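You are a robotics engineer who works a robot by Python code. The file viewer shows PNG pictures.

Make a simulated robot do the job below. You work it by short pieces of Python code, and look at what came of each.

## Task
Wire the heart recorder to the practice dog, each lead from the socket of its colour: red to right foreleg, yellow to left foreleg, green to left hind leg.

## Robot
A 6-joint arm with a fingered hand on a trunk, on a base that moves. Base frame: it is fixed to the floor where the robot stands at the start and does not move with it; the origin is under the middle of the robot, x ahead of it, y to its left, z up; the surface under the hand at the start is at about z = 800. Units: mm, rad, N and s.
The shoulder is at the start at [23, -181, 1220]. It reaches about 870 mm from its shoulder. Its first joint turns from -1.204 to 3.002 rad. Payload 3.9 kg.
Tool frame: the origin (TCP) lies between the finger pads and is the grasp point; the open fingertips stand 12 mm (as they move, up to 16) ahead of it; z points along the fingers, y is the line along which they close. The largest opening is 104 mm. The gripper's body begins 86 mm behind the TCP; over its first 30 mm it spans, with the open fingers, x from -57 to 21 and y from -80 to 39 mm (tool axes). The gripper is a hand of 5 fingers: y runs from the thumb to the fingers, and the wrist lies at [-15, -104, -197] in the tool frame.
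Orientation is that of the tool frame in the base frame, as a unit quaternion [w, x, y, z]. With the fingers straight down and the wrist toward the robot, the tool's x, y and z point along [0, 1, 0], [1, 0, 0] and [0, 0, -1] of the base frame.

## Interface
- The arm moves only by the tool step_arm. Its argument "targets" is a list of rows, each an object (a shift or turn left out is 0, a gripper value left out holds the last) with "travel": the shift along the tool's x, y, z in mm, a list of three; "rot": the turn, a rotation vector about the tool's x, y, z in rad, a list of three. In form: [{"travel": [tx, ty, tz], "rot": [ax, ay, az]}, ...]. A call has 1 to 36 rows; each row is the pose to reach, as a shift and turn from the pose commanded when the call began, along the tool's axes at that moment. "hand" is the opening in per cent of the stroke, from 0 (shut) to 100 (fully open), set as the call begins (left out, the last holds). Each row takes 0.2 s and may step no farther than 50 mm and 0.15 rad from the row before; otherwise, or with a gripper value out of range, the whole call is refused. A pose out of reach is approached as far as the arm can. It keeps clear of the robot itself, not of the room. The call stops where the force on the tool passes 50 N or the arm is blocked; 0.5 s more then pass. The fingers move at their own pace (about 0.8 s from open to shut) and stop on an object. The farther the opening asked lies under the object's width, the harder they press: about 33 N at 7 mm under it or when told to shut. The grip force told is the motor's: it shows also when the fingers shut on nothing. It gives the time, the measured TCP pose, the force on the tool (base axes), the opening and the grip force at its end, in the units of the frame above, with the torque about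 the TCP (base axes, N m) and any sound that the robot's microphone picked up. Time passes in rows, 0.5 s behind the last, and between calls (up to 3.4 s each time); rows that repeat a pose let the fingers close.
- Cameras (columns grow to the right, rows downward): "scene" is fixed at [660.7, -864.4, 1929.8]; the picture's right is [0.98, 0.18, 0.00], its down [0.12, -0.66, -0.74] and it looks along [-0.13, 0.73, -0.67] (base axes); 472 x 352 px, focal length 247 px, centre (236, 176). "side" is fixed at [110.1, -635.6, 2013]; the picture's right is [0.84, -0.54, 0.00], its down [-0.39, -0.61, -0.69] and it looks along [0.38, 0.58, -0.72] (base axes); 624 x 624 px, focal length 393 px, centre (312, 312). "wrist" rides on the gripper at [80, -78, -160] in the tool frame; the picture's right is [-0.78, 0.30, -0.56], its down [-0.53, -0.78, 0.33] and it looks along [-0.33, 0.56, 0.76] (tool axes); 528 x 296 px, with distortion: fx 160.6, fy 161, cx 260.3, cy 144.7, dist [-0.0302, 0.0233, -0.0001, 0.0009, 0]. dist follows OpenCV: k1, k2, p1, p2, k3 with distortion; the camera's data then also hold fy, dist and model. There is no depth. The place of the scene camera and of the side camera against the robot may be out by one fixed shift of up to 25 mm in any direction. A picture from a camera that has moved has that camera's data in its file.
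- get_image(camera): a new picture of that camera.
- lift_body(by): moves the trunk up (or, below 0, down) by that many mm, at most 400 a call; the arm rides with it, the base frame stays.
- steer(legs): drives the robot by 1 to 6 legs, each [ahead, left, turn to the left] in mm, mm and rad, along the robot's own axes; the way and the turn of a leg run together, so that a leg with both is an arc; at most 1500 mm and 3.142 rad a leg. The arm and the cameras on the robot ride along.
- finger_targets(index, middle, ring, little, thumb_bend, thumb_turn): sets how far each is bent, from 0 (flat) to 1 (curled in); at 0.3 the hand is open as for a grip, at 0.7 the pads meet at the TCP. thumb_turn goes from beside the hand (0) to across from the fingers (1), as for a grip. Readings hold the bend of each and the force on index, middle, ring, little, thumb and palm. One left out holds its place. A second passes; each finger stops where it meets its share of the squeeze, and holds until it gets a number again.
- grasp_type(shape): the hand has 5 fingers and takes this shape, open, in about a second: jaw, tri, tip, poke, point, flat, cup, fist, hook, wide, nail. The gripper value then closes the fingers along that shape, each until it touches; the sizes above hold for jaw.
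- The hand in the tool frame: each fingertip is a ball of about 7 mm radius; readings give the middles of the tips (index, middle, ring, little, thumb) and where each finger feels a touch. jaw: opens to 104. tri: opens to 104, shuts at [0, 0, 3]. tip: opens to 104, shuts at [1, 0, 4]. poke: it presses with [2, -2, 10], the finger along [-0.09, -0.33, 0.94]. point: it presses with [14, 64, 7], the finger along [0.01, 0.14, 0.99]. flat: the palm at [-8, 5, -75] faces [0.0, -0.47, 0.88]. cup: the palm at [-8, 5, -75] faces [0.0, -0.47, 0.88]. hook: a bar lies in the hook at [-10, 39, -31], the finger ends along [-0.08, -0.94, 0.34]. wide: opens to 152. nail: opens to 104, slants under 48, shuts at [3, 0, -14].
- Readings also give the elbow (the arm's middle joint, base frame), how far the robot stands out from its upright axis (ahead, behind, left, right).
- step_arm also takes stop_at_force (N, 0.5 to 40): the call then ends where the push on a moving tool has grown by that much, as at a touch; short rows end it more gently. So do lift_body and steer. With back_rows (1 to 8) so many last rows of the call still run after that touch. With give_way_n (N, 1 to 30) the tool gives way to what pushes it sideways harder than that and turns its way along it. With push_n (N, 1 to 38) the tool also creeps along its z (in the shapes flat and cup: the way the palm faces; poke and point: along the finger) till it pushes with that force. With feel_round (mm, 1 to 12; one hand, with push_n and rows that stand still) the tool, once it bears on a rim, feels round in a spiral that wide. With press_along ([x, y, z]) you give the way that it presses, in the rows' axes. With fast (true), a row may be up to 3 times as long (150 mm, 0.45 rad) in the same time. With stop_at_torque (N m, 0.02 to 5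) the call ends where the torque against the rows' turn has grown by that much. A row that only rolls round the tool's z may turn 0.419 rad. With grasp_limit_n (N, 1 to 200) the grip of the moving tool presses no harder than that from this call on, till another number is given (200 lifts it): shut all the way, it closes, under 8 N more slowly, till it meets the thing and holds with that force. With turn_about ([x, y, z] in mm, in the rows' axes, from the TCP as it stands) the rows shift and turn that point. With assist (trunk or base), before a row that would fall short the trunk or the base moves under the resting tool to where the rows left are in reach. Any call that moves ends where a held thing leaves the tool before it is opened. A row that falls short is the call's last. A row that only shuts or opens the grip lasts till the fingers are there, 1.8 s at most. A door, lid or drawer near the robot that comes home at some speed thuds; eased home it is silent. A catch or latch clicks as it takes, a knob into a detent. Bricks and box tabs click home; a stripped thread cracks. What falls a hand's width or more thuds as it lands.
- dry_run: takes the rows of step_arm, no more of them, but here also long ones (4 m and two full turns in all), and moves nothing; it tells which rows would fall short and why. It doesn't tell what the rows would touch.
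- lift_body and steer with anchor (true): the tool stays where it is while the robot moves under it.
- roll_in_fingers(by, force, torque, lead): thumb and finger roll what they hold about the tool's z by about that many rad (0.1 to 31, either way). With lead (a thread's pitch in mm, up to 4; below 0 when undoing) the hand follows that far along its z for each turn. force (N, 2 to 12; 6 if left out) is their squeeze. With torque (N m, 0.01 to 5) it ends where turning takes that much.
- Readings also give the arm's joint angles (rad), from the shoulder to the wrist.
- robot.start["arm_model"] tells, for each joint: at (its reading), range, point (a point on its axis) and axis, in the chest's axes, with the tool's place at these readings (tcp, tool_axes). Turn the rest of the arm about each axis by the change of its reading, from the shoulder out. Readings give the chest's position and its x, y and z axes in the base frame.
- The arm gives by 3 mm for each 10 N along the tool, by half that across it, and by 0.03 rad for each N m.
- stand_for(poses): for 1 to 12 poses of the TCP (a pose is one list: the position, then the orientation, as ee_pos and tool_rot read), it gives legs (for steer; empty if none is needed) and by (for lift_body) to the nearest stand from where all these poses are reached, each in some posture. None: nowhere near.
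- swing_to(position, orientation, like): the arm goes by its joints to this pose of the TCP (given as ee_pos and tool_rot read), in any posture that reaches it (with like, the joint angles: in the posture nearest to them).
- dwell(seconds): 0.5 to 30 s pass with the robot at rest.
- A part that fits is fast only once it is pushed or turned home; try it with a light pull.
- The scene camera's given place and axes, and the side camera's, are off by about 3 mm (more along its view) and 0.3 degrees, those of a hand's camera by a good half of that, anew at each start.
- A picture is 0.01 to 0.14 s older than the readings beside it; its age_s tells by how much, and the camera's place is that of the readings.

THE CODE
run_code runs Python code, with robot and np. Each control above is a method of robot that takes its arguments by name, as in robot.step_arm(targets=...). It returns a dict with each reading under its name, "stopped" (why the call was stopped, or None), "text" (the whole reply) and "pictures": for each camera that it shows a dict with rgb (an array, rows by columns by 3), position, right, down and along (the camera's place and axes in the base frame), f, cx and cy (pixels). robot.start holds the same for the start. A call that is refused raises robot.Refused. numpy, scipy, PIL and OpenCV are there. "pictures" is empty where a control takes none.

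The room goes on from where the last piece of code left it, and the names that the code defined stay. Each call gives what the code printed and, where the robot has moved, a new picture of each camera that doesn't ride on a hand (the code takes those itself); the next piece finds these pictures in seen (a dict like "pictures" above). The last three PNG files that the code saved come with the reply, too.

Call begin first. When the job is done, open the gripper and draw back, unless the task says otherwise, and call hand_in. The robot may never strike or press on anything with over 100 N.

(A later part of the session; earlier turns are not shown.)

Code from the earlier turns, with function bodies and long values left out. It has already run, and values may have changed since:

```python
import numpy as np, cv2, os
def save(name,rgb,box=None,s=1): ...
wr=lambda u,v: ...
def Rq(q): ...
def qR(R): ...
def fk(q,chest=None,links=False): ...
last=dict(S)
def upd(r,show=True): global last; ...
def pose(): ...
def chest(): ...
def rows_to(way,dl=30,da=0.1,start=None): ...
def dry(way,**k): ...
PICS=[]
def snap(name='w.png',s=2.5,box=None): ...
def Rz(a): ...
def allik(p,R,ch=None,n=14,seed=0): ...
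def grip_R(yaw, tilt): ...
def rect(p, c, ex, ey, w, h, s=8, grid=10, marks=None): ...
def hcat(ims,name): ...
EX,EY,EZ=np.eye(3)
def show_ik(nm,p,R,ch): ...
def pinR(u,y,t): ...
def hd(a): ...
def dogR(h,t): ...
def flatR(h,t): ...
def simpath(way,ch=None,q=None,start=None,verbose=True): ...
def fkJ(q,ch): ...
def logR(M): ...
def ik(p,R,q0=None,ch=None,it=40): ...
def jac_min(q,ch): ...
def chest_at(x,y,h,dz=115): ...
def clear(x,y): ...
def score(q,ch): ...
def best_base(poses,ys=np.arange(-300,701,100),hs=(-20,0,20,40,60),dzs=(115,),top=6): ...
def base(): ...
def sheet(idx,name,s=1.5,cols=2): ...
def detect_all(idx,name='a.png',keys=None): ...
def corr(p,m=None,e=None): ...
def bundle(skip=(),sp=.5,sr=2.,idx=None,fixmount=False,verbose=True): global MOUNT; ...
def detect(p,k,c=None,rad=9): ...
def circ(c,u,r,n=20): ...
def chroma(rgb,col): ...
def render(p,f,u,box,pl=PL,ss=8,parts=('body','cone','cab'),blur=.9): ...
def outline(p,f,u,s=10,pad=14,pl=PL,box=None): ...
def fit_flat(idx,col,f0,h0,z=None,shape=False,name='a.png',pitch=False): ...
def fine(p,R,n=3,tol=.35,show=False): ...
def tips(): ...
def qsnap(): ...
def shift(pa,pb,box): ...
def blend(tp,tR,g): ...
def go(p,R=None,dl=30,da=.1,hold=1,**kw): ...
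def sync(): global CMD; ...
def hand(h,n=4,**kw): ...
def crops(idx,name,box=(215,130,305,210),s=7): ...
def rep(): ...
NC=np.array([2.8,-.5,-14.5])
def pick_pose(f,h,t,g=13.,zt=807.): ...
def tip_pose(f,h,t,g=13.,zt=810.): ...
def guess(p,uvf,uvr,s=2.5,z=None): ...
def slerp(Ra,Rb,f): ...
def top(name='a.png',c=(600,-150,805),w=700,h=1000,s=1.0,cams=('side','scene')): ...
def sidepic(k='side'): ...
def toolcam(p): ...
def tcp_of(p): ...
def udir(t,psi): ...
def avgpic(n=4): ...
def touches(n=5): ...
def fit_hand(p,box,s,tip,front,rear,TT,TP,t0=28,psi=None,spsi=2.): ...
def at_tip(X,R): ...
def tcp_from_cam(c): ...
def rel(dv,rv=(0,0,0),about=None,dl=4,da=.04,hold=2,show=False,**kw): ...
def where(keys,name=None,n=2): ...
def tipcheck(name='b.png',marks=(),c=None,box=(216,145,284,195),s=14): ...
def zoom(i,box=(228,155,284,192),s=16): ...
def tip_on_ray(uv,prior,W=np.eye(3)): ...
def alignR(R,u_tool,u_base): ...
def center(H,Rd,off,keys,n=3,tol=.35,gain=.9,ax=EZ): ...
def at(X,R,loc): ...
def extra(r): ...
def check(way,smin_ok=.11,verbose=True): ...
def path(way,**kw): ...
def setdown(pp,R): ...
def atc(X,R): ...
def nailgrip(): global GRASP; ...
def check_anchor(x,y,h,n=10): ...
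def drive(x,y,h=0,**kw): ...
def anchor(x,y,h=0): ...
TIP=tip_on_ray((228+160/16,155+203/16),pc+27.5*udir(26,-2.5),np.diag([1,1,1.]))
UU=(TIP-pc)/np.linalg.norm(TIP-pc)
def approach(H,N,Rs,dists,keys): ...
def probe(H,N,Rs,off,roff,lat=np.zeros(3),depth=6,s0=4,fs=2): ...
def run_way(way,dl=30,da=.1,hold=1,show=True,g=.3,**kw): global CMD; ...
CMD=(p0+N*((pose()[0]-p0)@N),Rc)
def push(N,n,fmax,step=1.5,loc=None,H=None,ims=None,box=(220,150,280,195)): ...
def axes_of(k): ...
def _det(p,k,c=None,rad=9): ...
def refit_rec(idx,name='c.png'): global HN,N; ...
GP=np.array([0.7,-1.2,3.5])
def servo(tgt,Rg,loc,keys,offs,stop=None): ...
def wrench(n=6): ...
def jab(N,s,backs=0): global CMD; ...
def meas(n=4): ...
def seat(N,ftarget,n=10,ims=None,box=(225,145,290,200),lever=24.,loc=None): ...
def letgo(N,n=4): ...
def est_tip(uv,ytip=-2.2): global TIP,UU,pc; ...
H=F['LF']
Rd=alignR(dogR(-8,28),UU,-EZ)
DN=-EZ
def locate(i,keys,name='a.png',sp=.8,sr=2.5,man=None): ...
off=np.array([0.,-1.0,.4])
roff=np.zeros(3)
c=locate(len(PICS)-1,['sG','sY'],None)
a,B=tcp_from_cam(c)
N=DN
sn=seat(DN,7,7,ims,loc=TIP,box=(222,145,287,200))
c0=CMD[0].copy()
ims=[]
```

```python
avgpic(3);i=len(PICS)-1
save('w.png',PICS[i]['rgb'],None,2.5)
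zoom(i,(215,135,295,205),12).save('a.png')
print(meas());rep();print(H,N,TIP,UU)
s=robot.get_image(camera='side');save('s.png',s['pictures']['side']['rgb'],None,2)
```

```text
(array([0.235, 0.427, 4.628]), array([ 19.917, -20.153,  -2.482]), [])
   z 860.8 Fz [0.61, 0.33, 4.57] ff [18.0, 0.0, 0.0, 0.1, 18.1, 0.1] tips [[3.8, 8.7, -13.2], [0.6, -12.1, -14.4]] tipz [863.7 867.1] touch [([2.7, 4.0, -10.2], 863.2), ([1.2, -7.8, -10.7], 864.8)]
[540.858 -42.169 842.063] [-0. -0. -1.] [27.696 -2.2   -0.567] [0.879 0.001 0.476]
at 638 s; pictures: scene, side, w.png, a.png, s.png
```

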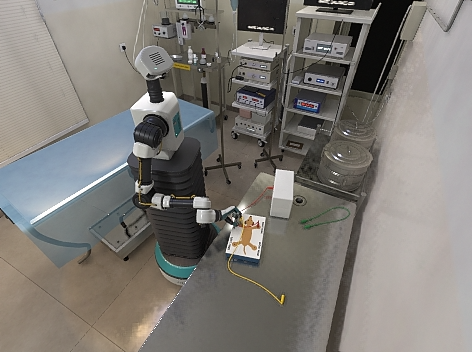

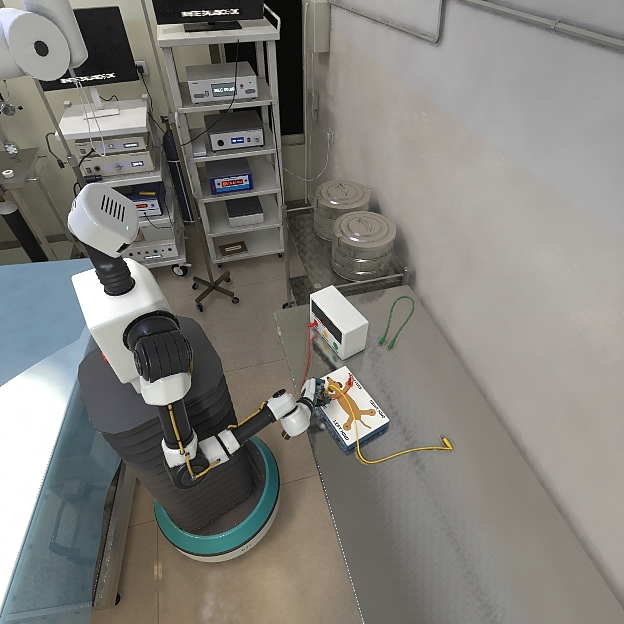

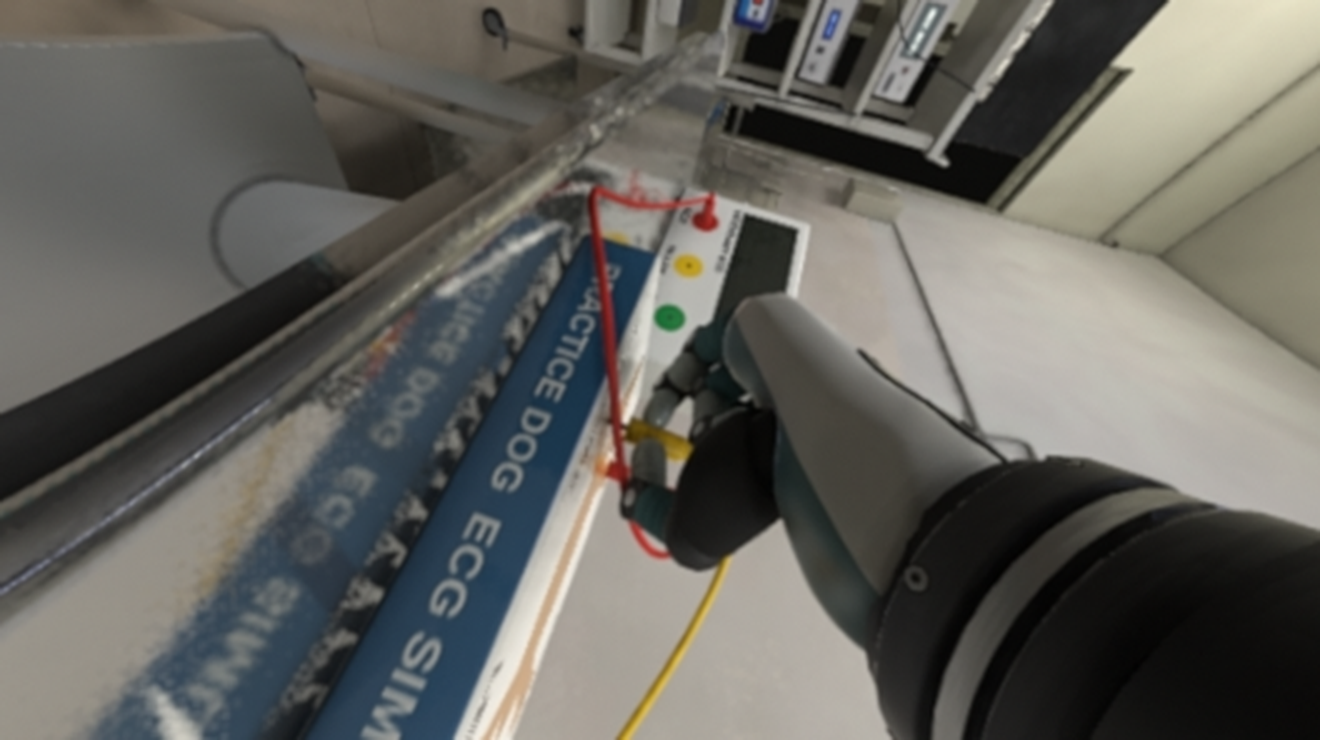

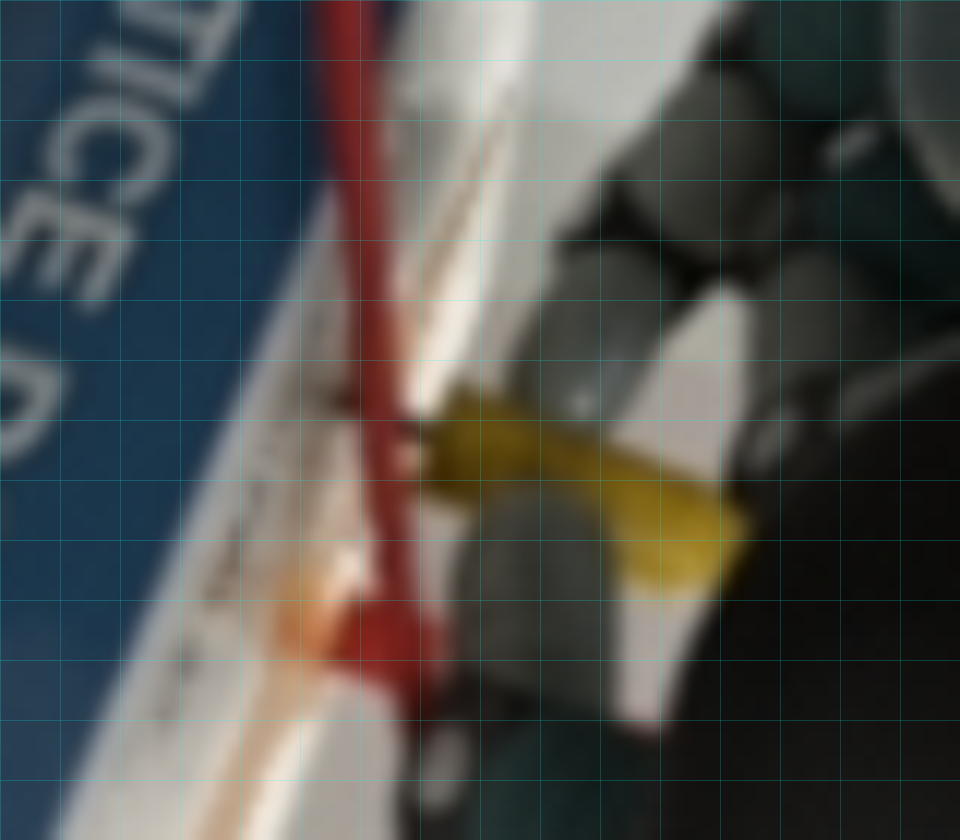

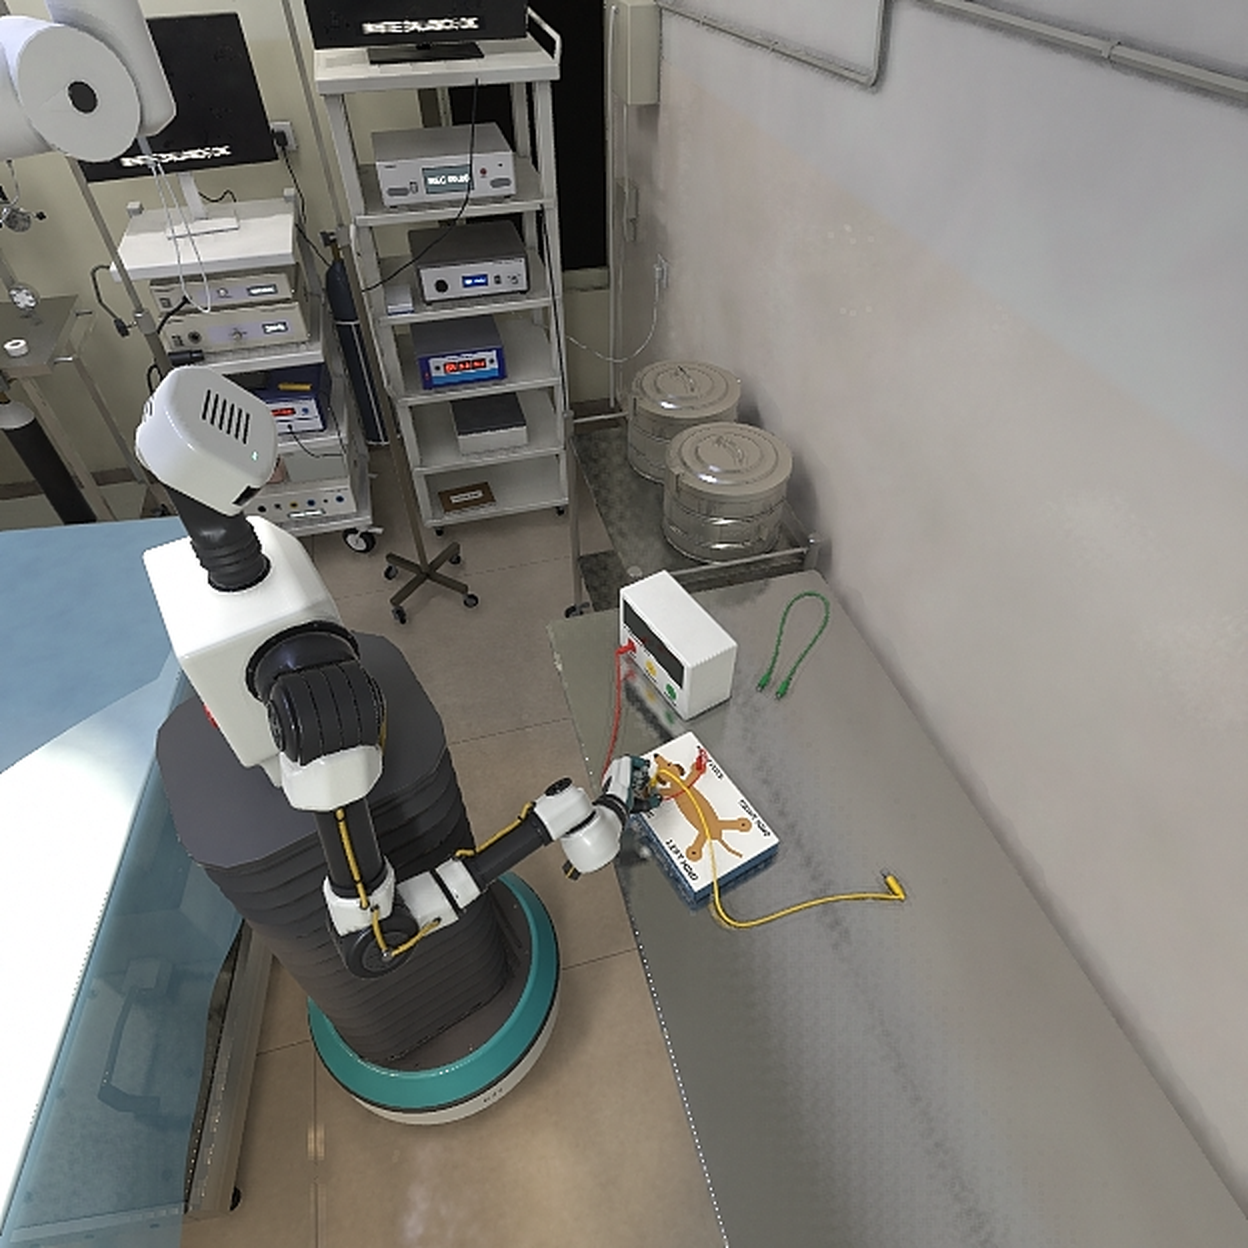

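```python
c=locate(len(PICS)-1,['sG','sY','sR'],None)
ims=[outline(c,H+EZ*k,-EZ,14,box=(232,155,287,195)) for k in (8.,)]
ims.append(outline(c,H+EZ*10,-EZ,14,box=(232,155,287,195)))
hcat(ims,'a.png')
a,B=tcp_from_cam(c);print(a,B.round(3));print('tip',a+B@TIP-H,'UU',B@UU, 'pinch',a+B@np.array([2,-2,-10.5])-H)
print(c['position']-H)
```

```text
pose corr [-0.1  0.2  0.1 -1.  -0.9 -1. ] res {'sG': [0.3, -0.0], 'sY': [0.6, 0.2], 'sR': [-1.3, 0.0]}
[554.166 -42.742 859.402] [[-0.467  0.144  0.872]
 [ 0.068  0.99  -0.127]
 [-0.881 -0.    -0.472]]
tip [-0.45  -0.801 -6.804] UU [ 0.004  0.    -1.   ] pinch [ 2.927 -1.081 20.537]
[-178.525  -50.924   22.891]
at 638 s; pictures: a.png
```

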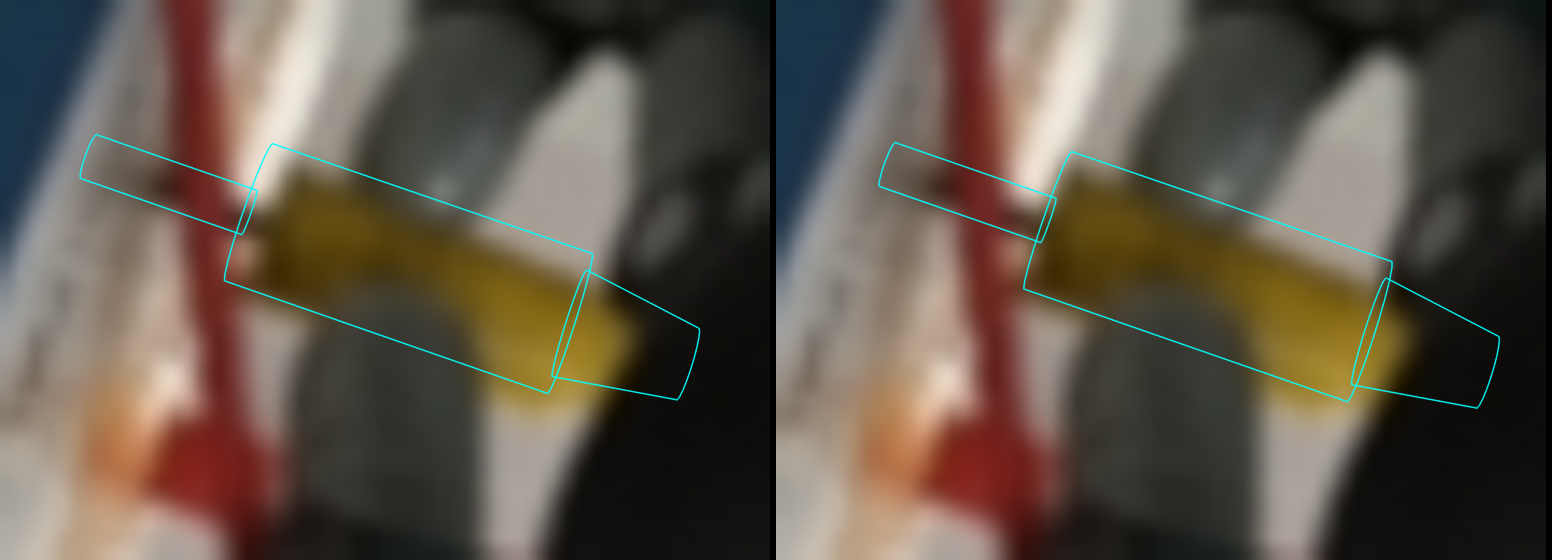

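```python
ims=[]
for k in range(5):
    r=rel([-0.9,0.15,0],dl=1,hold=2);Fm,M,ex=meas(3)
    print(k,'F',Fm.round(2),'M',M.round(0),'tips',np.array(last['fingertips'])[[0,4]].tolist(),'touch',[t for t in last['touch'] if t],ex,extra(r))
    avgpic(1);ims.append(zoom(len(PICS)-1,(235,158,280,192),7))
    if Fm[0]>2.0:break
hcat(ims,'a.png')
```

```text
0 F [ 0.28 -0.26  4.57] M [ 18. -28.   3.] tips [[3.8, 8.7, -13.2], [0.6, -12.1, -14.4]] touch [[3.0, 4.3, -9.6], [1.5, -7.0, -11.3]] [] []
1 F [ 1.4  -0.05  4.47] M [-8. -9.  2.] tips [[3.8, 8.7, -13.2], [0.6, -12.1, -14.4]] touch [[2.9, 3.7, -10.4], [2.7, -6.6, -11.4]] [] []
2 F [ 1.53 -0.03  3.93] M [ 14. -15.  -5.] tips [[3.8, 8.7, -13.2], [0.6, -12.1, -14.4]] touch [[3.0, 4.0, -10.6], [1.7, -7.7, -12.0]] [] []
3 F [ 1.89 -0.27  2.39] M [ 8. -6. -2.] tips [[3.8, 8.7, -13.2], [0.6, -12.1, -14.4]] touch [[3.2, 4.0, -9.6], [2.0, -8.1, -11.6]] [] []
4 F [2.2  0.23 1.53] M [ 21. -14.  13.] tips [[4.5, 8.5, -12.3], [1.9, -12.1, -14.3]] touch [[3.6, 3.2, -10.4], [2.0, -7.9, -11.7]] [] []
at 650 s; pictures: scene, side, a.png
```

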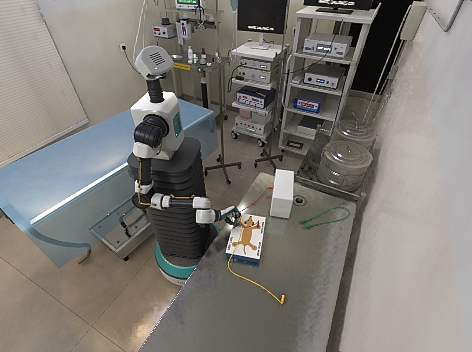

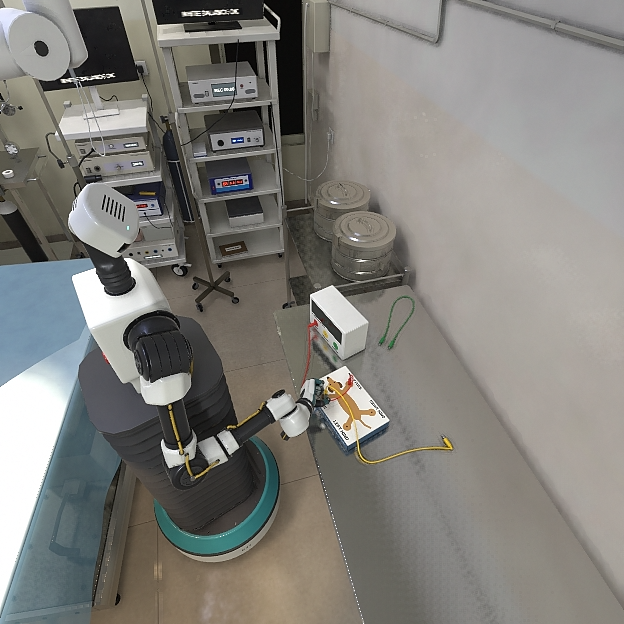

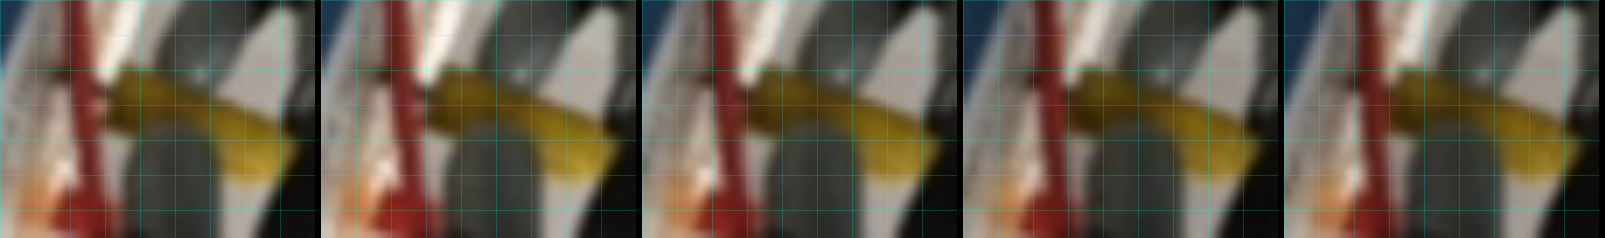

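```python
ims=[]
for k in range(6):
    r=rel([0,0,-1.2],dl=1,hold=2);Fm,M,ex=meas(3)
    print(k,'F',Fm.round(2),'M',M.round(0),'tips',np.array(last['fingertips'])[[0,4]].tolist(),'touch',[t for t in last['touch'] if t],ex,extra(r))
    avgpic(1);ims.append(zoom(len(PICS)-1,(235,158,280,192),6))
    if Fm[2]>5.5 or ex or extra(r):break
hcat(ims,'a.png')
```

```text
0 F [1.92 0.16 3.31] M [-24.   9.  -3.] tips [[4.5, 8.5, -12.3], [1.9, -12.1, -14.3]] touch [[3.4, 4.1, -9.7], [1.9, -7.9, -11.1]] [] []
1 F [ 1.87 -0.1   4.14] M [  1. -27.   1.] tips [[4.5, 8.5, -12.3], [0.5, -11.4, -14.9]] touch [[3.1, 4.1, -10.4], [1.7, -8.7, -11.7]] [] []
2 F [ 1.32 -0.96  6.4 ] M [ -4. -23.   2.] tips [[3.8, 8.0, -12.3], [0.5, -11.4, -14.9]] touch [[2.0, 3.8, -9.2], [2.1, -7.7, -11.1]] [] []
at 657 s; pictures: scene, side, a.png
```

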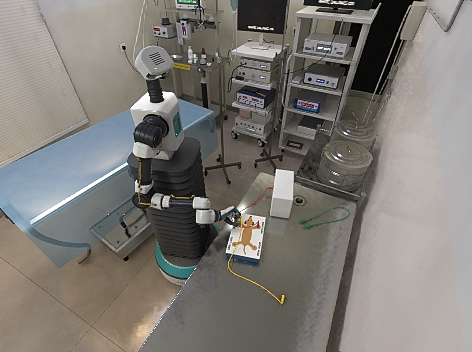

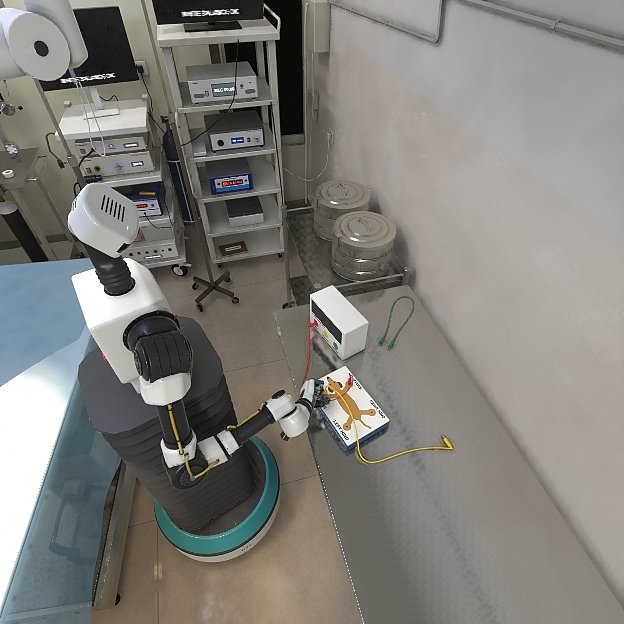

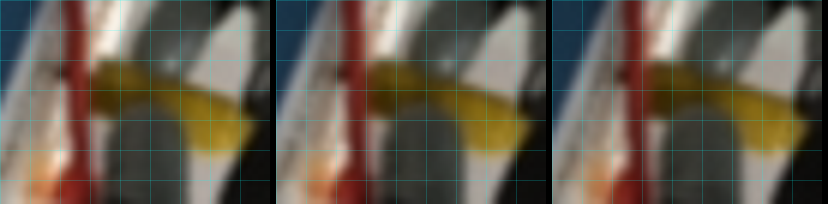

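```python
def stat(ks=(5,7),keys=('sG','sY','sR'),box=(232,155,287,195)):
    a,B,c=where(list(keys),n=3);Fm,M,ex=meas(3)
    T=[t for t in last['touch'] if t];pcn=np.mean(T,0) if len(T)==2 else NC
    print('pinch-hole',(a+B@pcn-H).round(2),'tip-hole',(a+B@TIP-H).round(2),'F',Fm.round(2),'M',M.round(0),ex)
    hcat([outline(c,H-N*k,N,14,box=box) for k in ks],'a.png');return c
c=stat()
```

```text
pose corr [-0.2  0.4  0.  -1.5 -0.8  0.3] res {'sG': [-0.6, 0.2], 'sY': [0.4, 0.1]}
pinch-hole [-0.17 -0.4  16.39] tip-hole [ -4.13   0.26 -10.78] F [ 1.26 -0.92  6.37] M [  9. -17.   9.] []
at 658 s; pictures: scene, side, a.png
```

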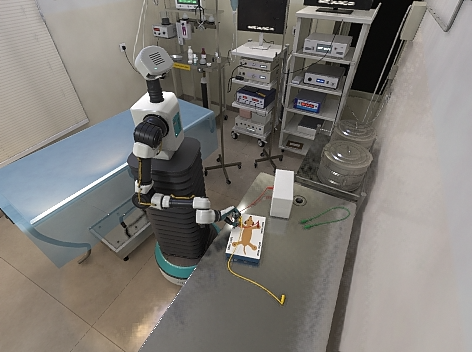

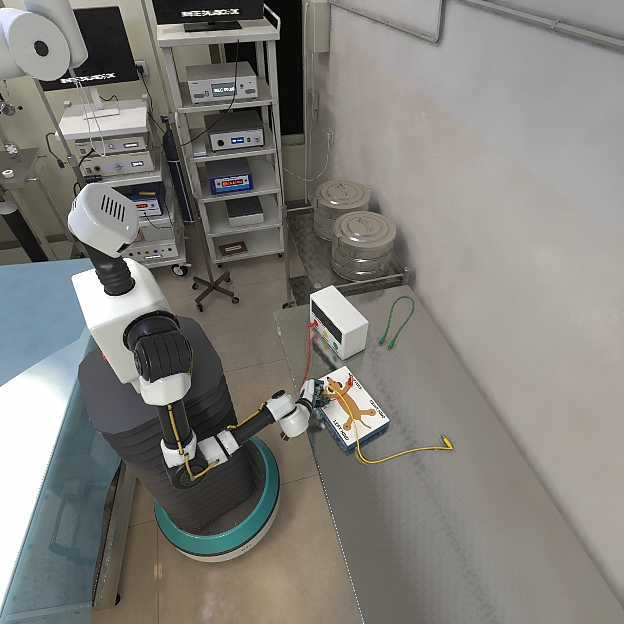

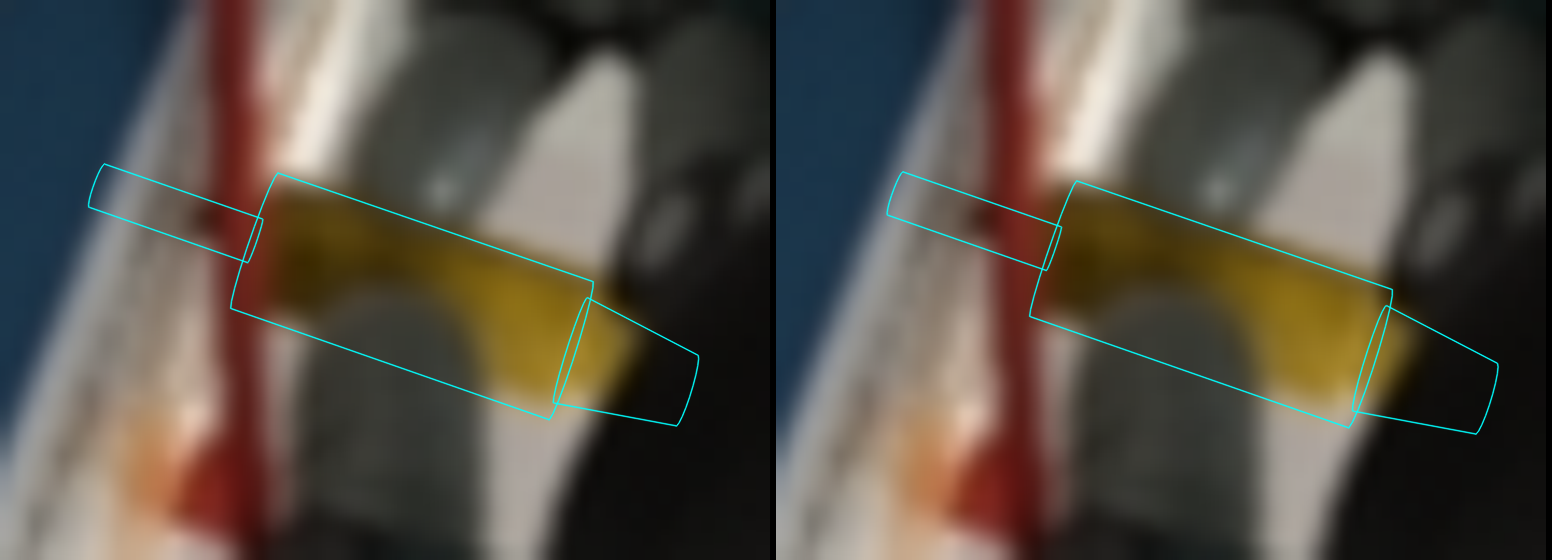

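```python
for dv in ([-0.5,-0.8,0],[0,0,-0.7]):
    r=rel(dv,dl=1,hold=2);Fm,M,ex=meas(3);print('F',Fm.round(2),'M',M.round(0),[t for t in last['touch'] if t],ex,extra(r))
c=stat((5,7))
```

```text
F [2.21 0.69 5.1 ] M [ 4. -2. -7.] [[2.6, 3.7, -10.0], [2.0, -7.5, -11.1]] [] []
F [1.77 0.12 6.55] M [ 37. -17.  18.] [[1.2, 3.8, -9.8], [2.3, -8.3, -10.6]] [] []
pose corr [-0.3  0.4  0.  -1.5 -0.9  0.3] res {'sG': [-0.6, 0.2], 'sY': [0.4, 0.1]}
pinch-hole [-1.01 -0.25 15.95] tip-hole [ -4.51  -0.04 -11.09] F [ 1.68 -0.08  6.39] M [ 11.   6. -17.] []
at 664 s; pictures: scene, side, a.png
```

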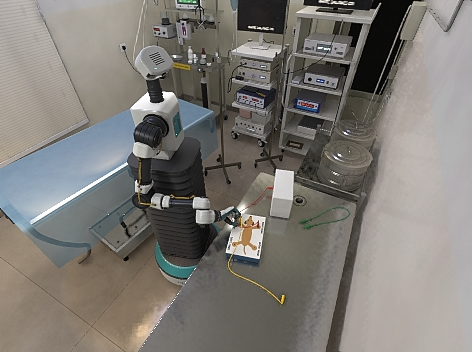

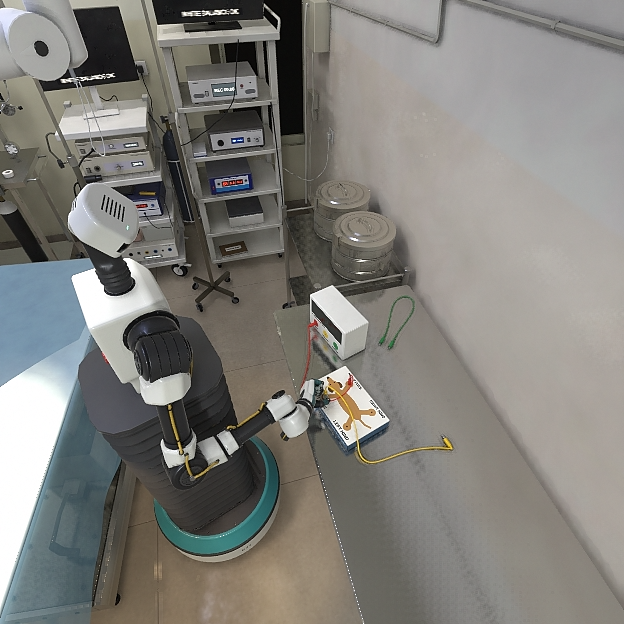

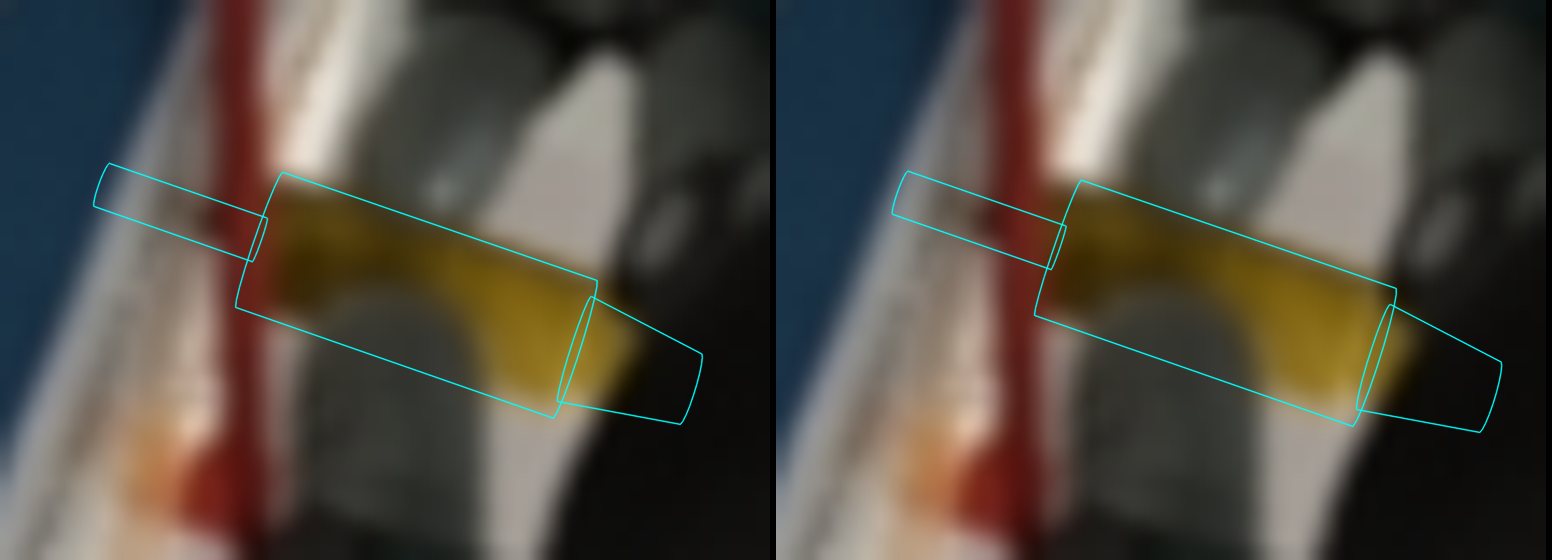

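```python
rel([0.6,0,1.8],dl=1,hold=2);print(meas(2))
hand(24,6,grasp_limit_n=6);sync();print(meas(2));rep()
a,B,c=where(['sG','sY','sR'],n=3)
hcat([outline(c,H-N*k,N,14,box=(232,150,287,200)) for k in (5,7)],'a.png')
```

```text
(array([1.835, 1.385, 3.715]), array([24.356,  3.783,  5.651]), [])
stop: None | pos [550.1, -40.6, 856.5] F [-0.4, -0.5, 0.3] T [0.01, -0.03, -0.03] open 25.2 grip 0.0 ff [0.0, 0.0, 0.0, 0.0, 0.0, 0.0] []
(array([0.005, 0.08 , 0.23 ]), array([-11.026,   2.961, -24.269]), [])
   z 856.4 Fz [-0.03, 0.05, 0.36] ff [0.0, 0.0, 0.0, 0.0, 0.0, 0.0] tips [[2.0, 19.4, -13.4], [2.2, -19.8, -15.2]] tipz [861.  861.7] touch []
pose corr [ 0.2 -0.3  0.1 -0.   1.5  2.7] res {'sG': [-0.7, -0.9], 'sY': [-0.6, -0.9], 'sR': [7.7, 7.1]}
at 670 s; pictures: scene, side, a.png
```

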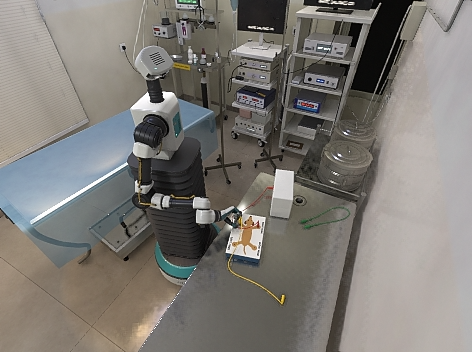

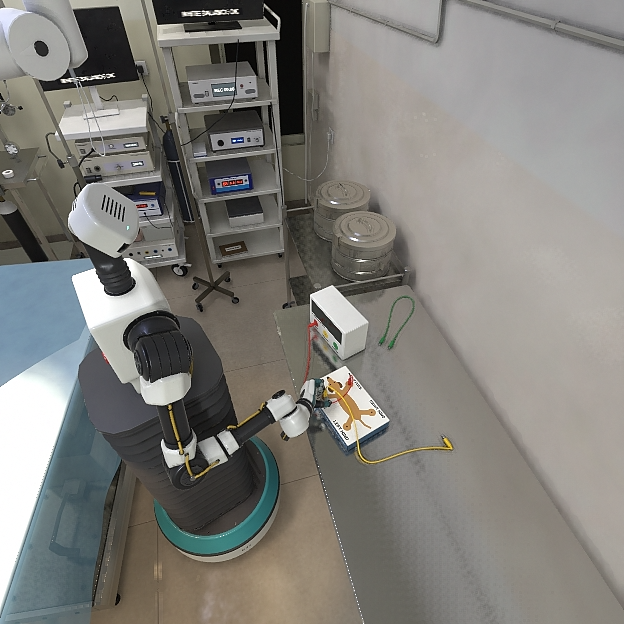

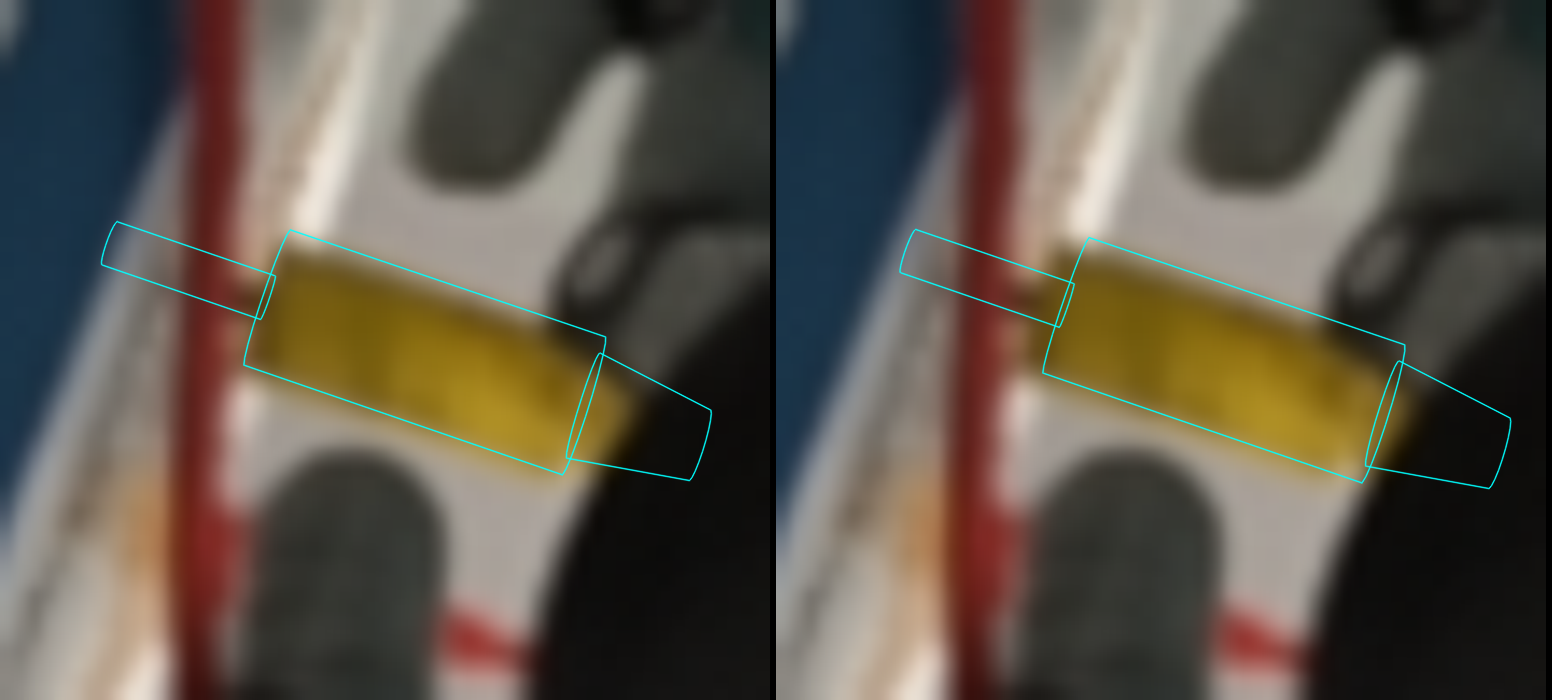

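```python
p,R=CMD
path([(p+np.array([-18,2.5,8]),R),(p+np.array([-42,6,22]),R)],dl=8,show=False)
r=upd(robot.grasp_type(shape='tip'));hand(30,6,grasp_limit_n=6);sync()
Rg=dogR(-8,46);tgt=H+EZ*(5+17)
path([(at(tgt+hd(-8)*-32+EZ*14,Rg,GP),Rg)],dl=8,da=.06,show=False)
a,B,c=where(['sG','sY','LF','LH'],n=3)
save('w.png',PICS[-1]['rgb'],None,2.5)
hcat([outline(c,H-N*k,N,10,pad=22) for k in (5,)],'a.png');print(a+B@GP-tgt)
```

```text
[532. -38. 864.] q [-0.34  0.28  1.97  1.04 -0.62 -2.1 ] smin 0.25 err 0.000 q2min 0.28 elbow [  42.  -99. 1028.]
[508. -35. 878.] q [-0.42  0.3   2.07  1.   -0.61 -2.05] smin 0.25 err 0.000 q2min 0.29 elbow [  17. -103. 1036.]
stop: None | pos [507.9, -35.1, 875.9] F [-1.2, 0.5, -0.5] T [-0.01, -0.01, 0.01] open 98.1 grip 0.2 ff [0.1, 0.1, 0.0, 0.0, 0.1, 0.0] []
stop: None | pos [507.8, -35.1, 875.8] F [-0.7, -0.2, -0.2] T [-0.02, 0.02, -0.01] open 33.9 grip 0.0 ff [0.0, 0.0, 0.1, 0.0, 0.0, 0.0] []
[507. -36. 881.] q [-0.31  0.32  2.11  0.84 -0.95 -1.65] smin 0.27 err 0.000 q2min 0.30 elbow [  53. -111. 1029.]
pose corr [-0.6 -0.6  0.3 -1.2 -0.6  2. ] res {'sY': [0.2, 1.0], 'LF': [-0.4, -0.9]}
[-31.623   2.867  15.111]
at 678 s; pictures: scene, side, w.png, a.png
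```

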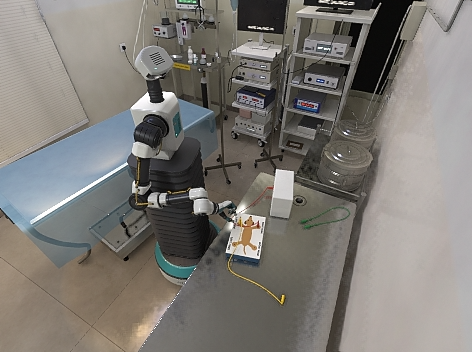

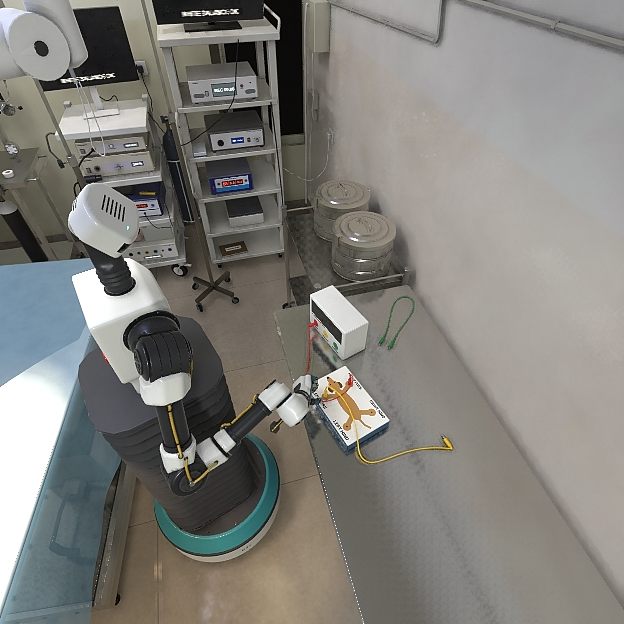

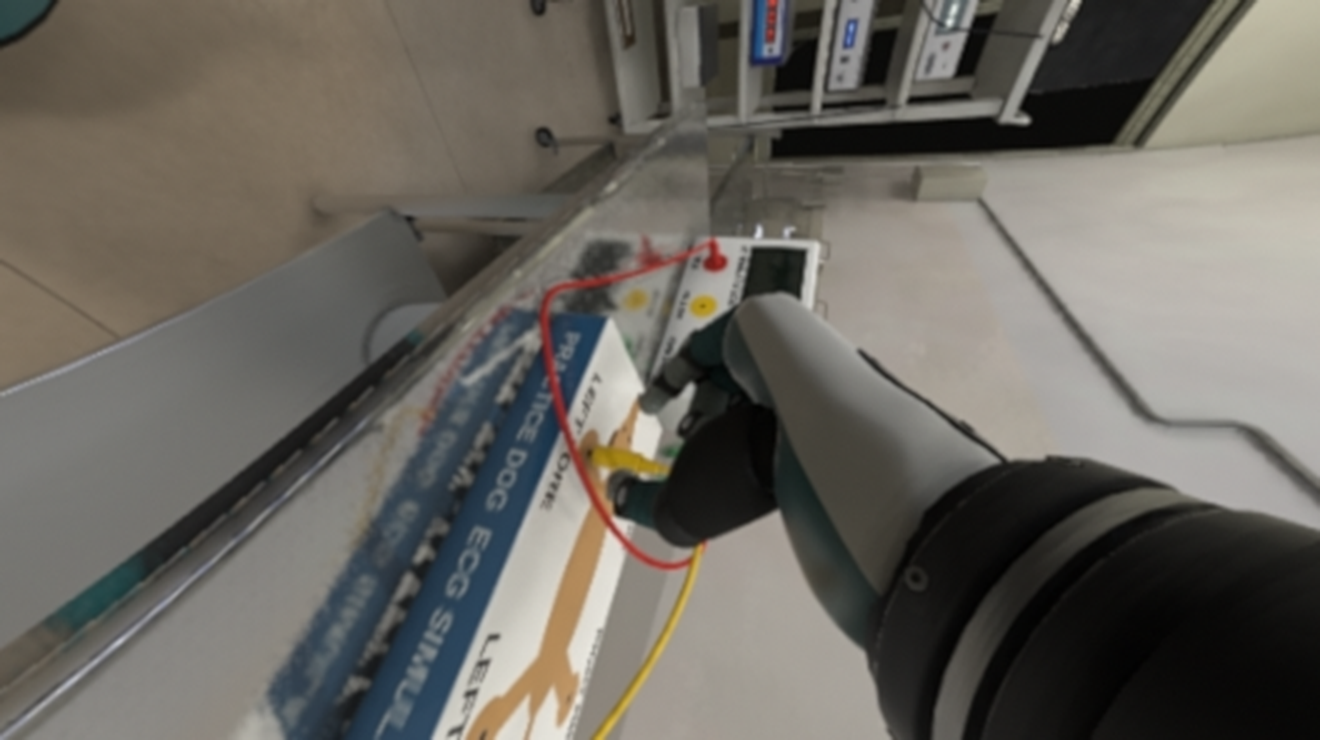

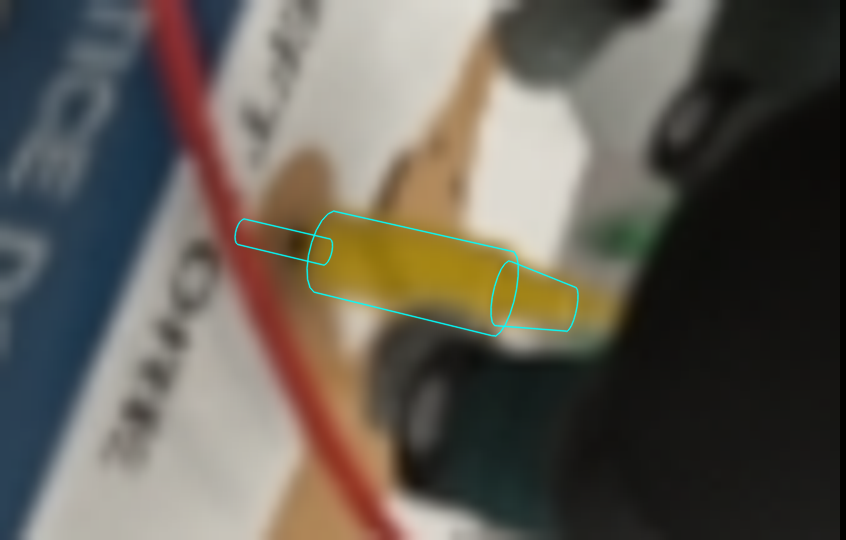

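```python
c=servo(tgt,Rg,GP,['sG','sY','LF','LH'],[hd(-8)*-18+EZ*7,hd(-8)*-7+EZ*2,(0,0,0),(0,0,0)],stop=3)
ims=[outline(c,H-N*5,N,10,box=(225,150,285,205))]
hand(0,10,grasp_limit_n=5);print(meas(3));rep()
avgpic(2);ims.append(zoom(len(PICS)-1,(225,150,285,205),10));hcat(ims,'a.png')
```

```text
pose corr [-0.7 -0.5  0.1 -0.4 -0.3  1.7] res {'sY': [0.4, 0.6], 'LF': [-0.5, -0.6]}
  err [-0.36 -0.65  0.33]
pose corr [-0.2 -0.   0.2 -2.9  0.7  1.8] res {'sY': [0.4, 0.9], 'LF': [-0.3, -0.4]}
  err [ 0.87  0.33 -1.57]
pose corr [-0.6 -0.5  0.3 -1.7 -0.3  1.9] res {'sY': [0.3, 1.0], 'LF': [-0.4, -0.7]}
  err [-0.13 -0.58 -0.84]
pose corr [-0.4 -0.7  0.5 -1.8 -0.4  1.8] res {'sY': [0.1, 1.2], 'LF': [-0.2, -0.9]}
  err [-0.11 -0.49 -0.61]
stop: None | pos [539.3, -40.8, 868.0] F [-0.1, 0.6, 0.0] T [0.01, -0.02, 0.02] open 8.2 grip 5.0 ff [4.5, 0.0, 0.1, 0.0, 4.3, 0.0] []
(array([-0.103,  0.06 ,  0.233]), array([ 18.583, -25.96 ,   0.048]), [])
   z 868.0 Fz [-0.17, 0.39, 0.08] ff [4.3, 0.0, 0.0, 0.0, 4.3, 0.0] tips [[1.5, 9.7, 3.8], [0.6, -12.8, 2.9]] tipz [864.3 865.4] touch [([1.0, 5.1, 3.2], 865.0), ([-0.2, -7.6, 2.9], 866.0)]
at 687 s; pictures: scene, side, a.png
```

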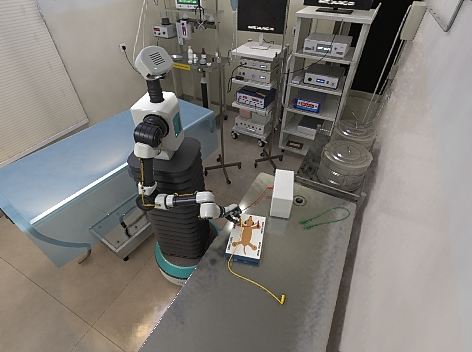

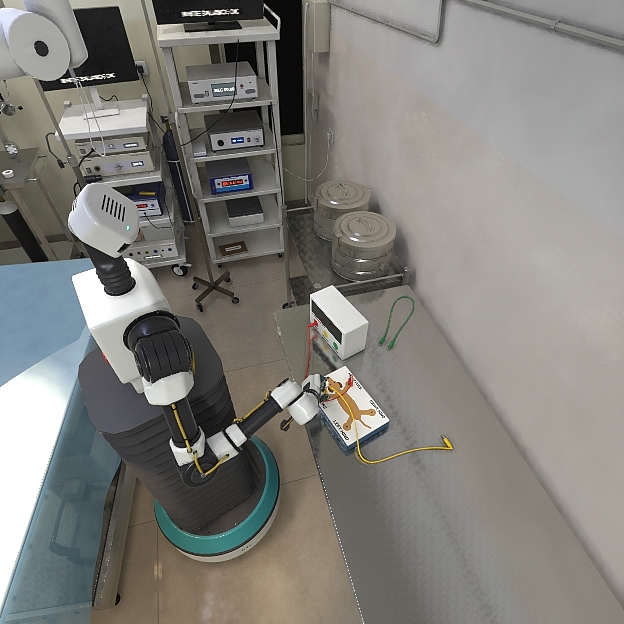

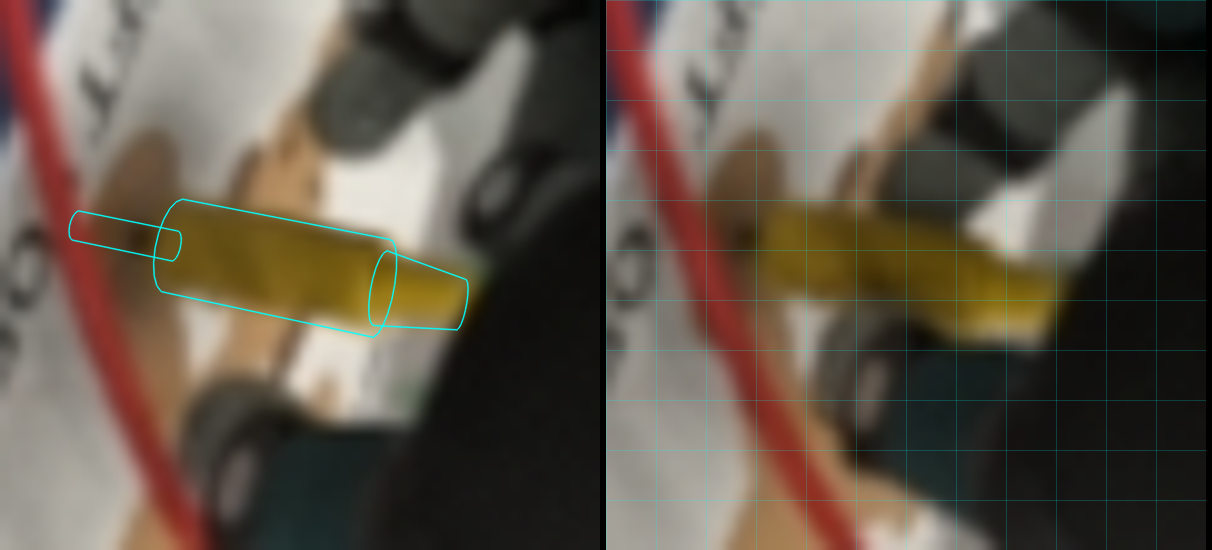

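```python
for g in (10,16): hand(0,5,grasp_limit_n=g)
print(meas(2));rep()
ims=[];ok=seat(N,12,10,ims,box=(230,155,280,195),loc=GP);print(ok);hcat(ims[-4:],'a.png');rep()
```

```text
stop: None | pos [540.2, -40.2, 867.3] F [1.1, 1.1, 1.1] T [0.02, -0.02, -0.01] open 7.7 grip 9.7 ff [9.4, 0.0, 0.0, 0.0, 8.8, 0.0] []
stop: None | pos [539.9, -40.1, 867.0] F [1.0, 0.3, 0.0] T [0.01, 0.01, 0.01] open 6.9 grip 16.2 ff [15.4, 0.0, 0.0, 0.0, 15.9, 0.1] []
(array([ 0.08 , -0.825, -0.15 ]), array([32.723, 27.121, 20.452]), [])
   z 867.0 Fz [0.21, -0.96, -0.14] ff [15.4, 0.1, 0.1, 0.0, 16.1, 0.0] tips [[0.8, 8.9, 3.5], [0.9, -12.8, 3.0]] tipz [864.  864.1] touch [([1.2, 4.6, 4.3], 863.1), ([0.6, -7.9, 2.7], 864.6)]
push -0.0 side [-0.2 -0.7  0. ] M [ 6. -2. -6.] step [-0.1 -0.2 -1.5] pos [ 0.1  0.3 22.2] [[0.8, 8.9, 3.5], [-0.2, -12.0, 2.9]] [15.5, 16.0] []
push 2.3 side [ 0.8 -0.5  0. ] M [  9.  37. -20.] step [ 0.6 -0.2 -1.5] pos [-0.   0.6 22.2] [[0.8, 8.9, 3.5], [0.1, -11.8, 1.4]] [15.7, 16.3] []
push 4.9 side [ 0.1 -0.2  0. ] M [25. -6.  0.] step [-0.1 -0.3 -1.5] pos [ 0.5  0.3 21.9] [[0.8, 8.9, 3.5], [0.1, -11.8, 1.4]] [16.3, 16.3] []
push 6.7 side [-0.1 -0.1  0. ] M [ 4. -4.  0.] step [-0.1 -0.1 -1.5] pos [ 0.5  0.8 20.4] [[0.8, 8.9, 3.5], [-0.1, -12.3, 2.6]] [15.0, 15.9] []
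push 8.9 side [-0.4 -0.9  0. ] M [32. -5. -1.] step [-0.1 -0.5 -1.5] pos [ 0.3  0.3 19.9] [[0.8, 8.9, 3.5], [0.5, -12.4, 2.7]] [16.0, 16.6] []
push 9.9 side [-0.  -0.4  0. ] M [ -2. -11.   7.] step [-0.1 -0.  -1. ] pos [ 0.8 -0.5 18.5] [[0.8, 8.9, 3.5], [1.0, -13.0, 2.7]] [15.3, 16.1] ['heard: snap']
True
   z 863.6 Fz [-0.07, -0.84, 7.99] ff [15.3, 0.1, 0.1, 0.0, 16.1, 0.1] tips [[0.8, 8.9, 3.5], [1.0, -13.0, 2.7]] tipz [860.6 860.9] touch [([1.5, 5.3, 3.4], 860.1), ([1.0, -7.4, 3.4], 860.4)]
at 705 s; pictures: scene, side, a.png
```

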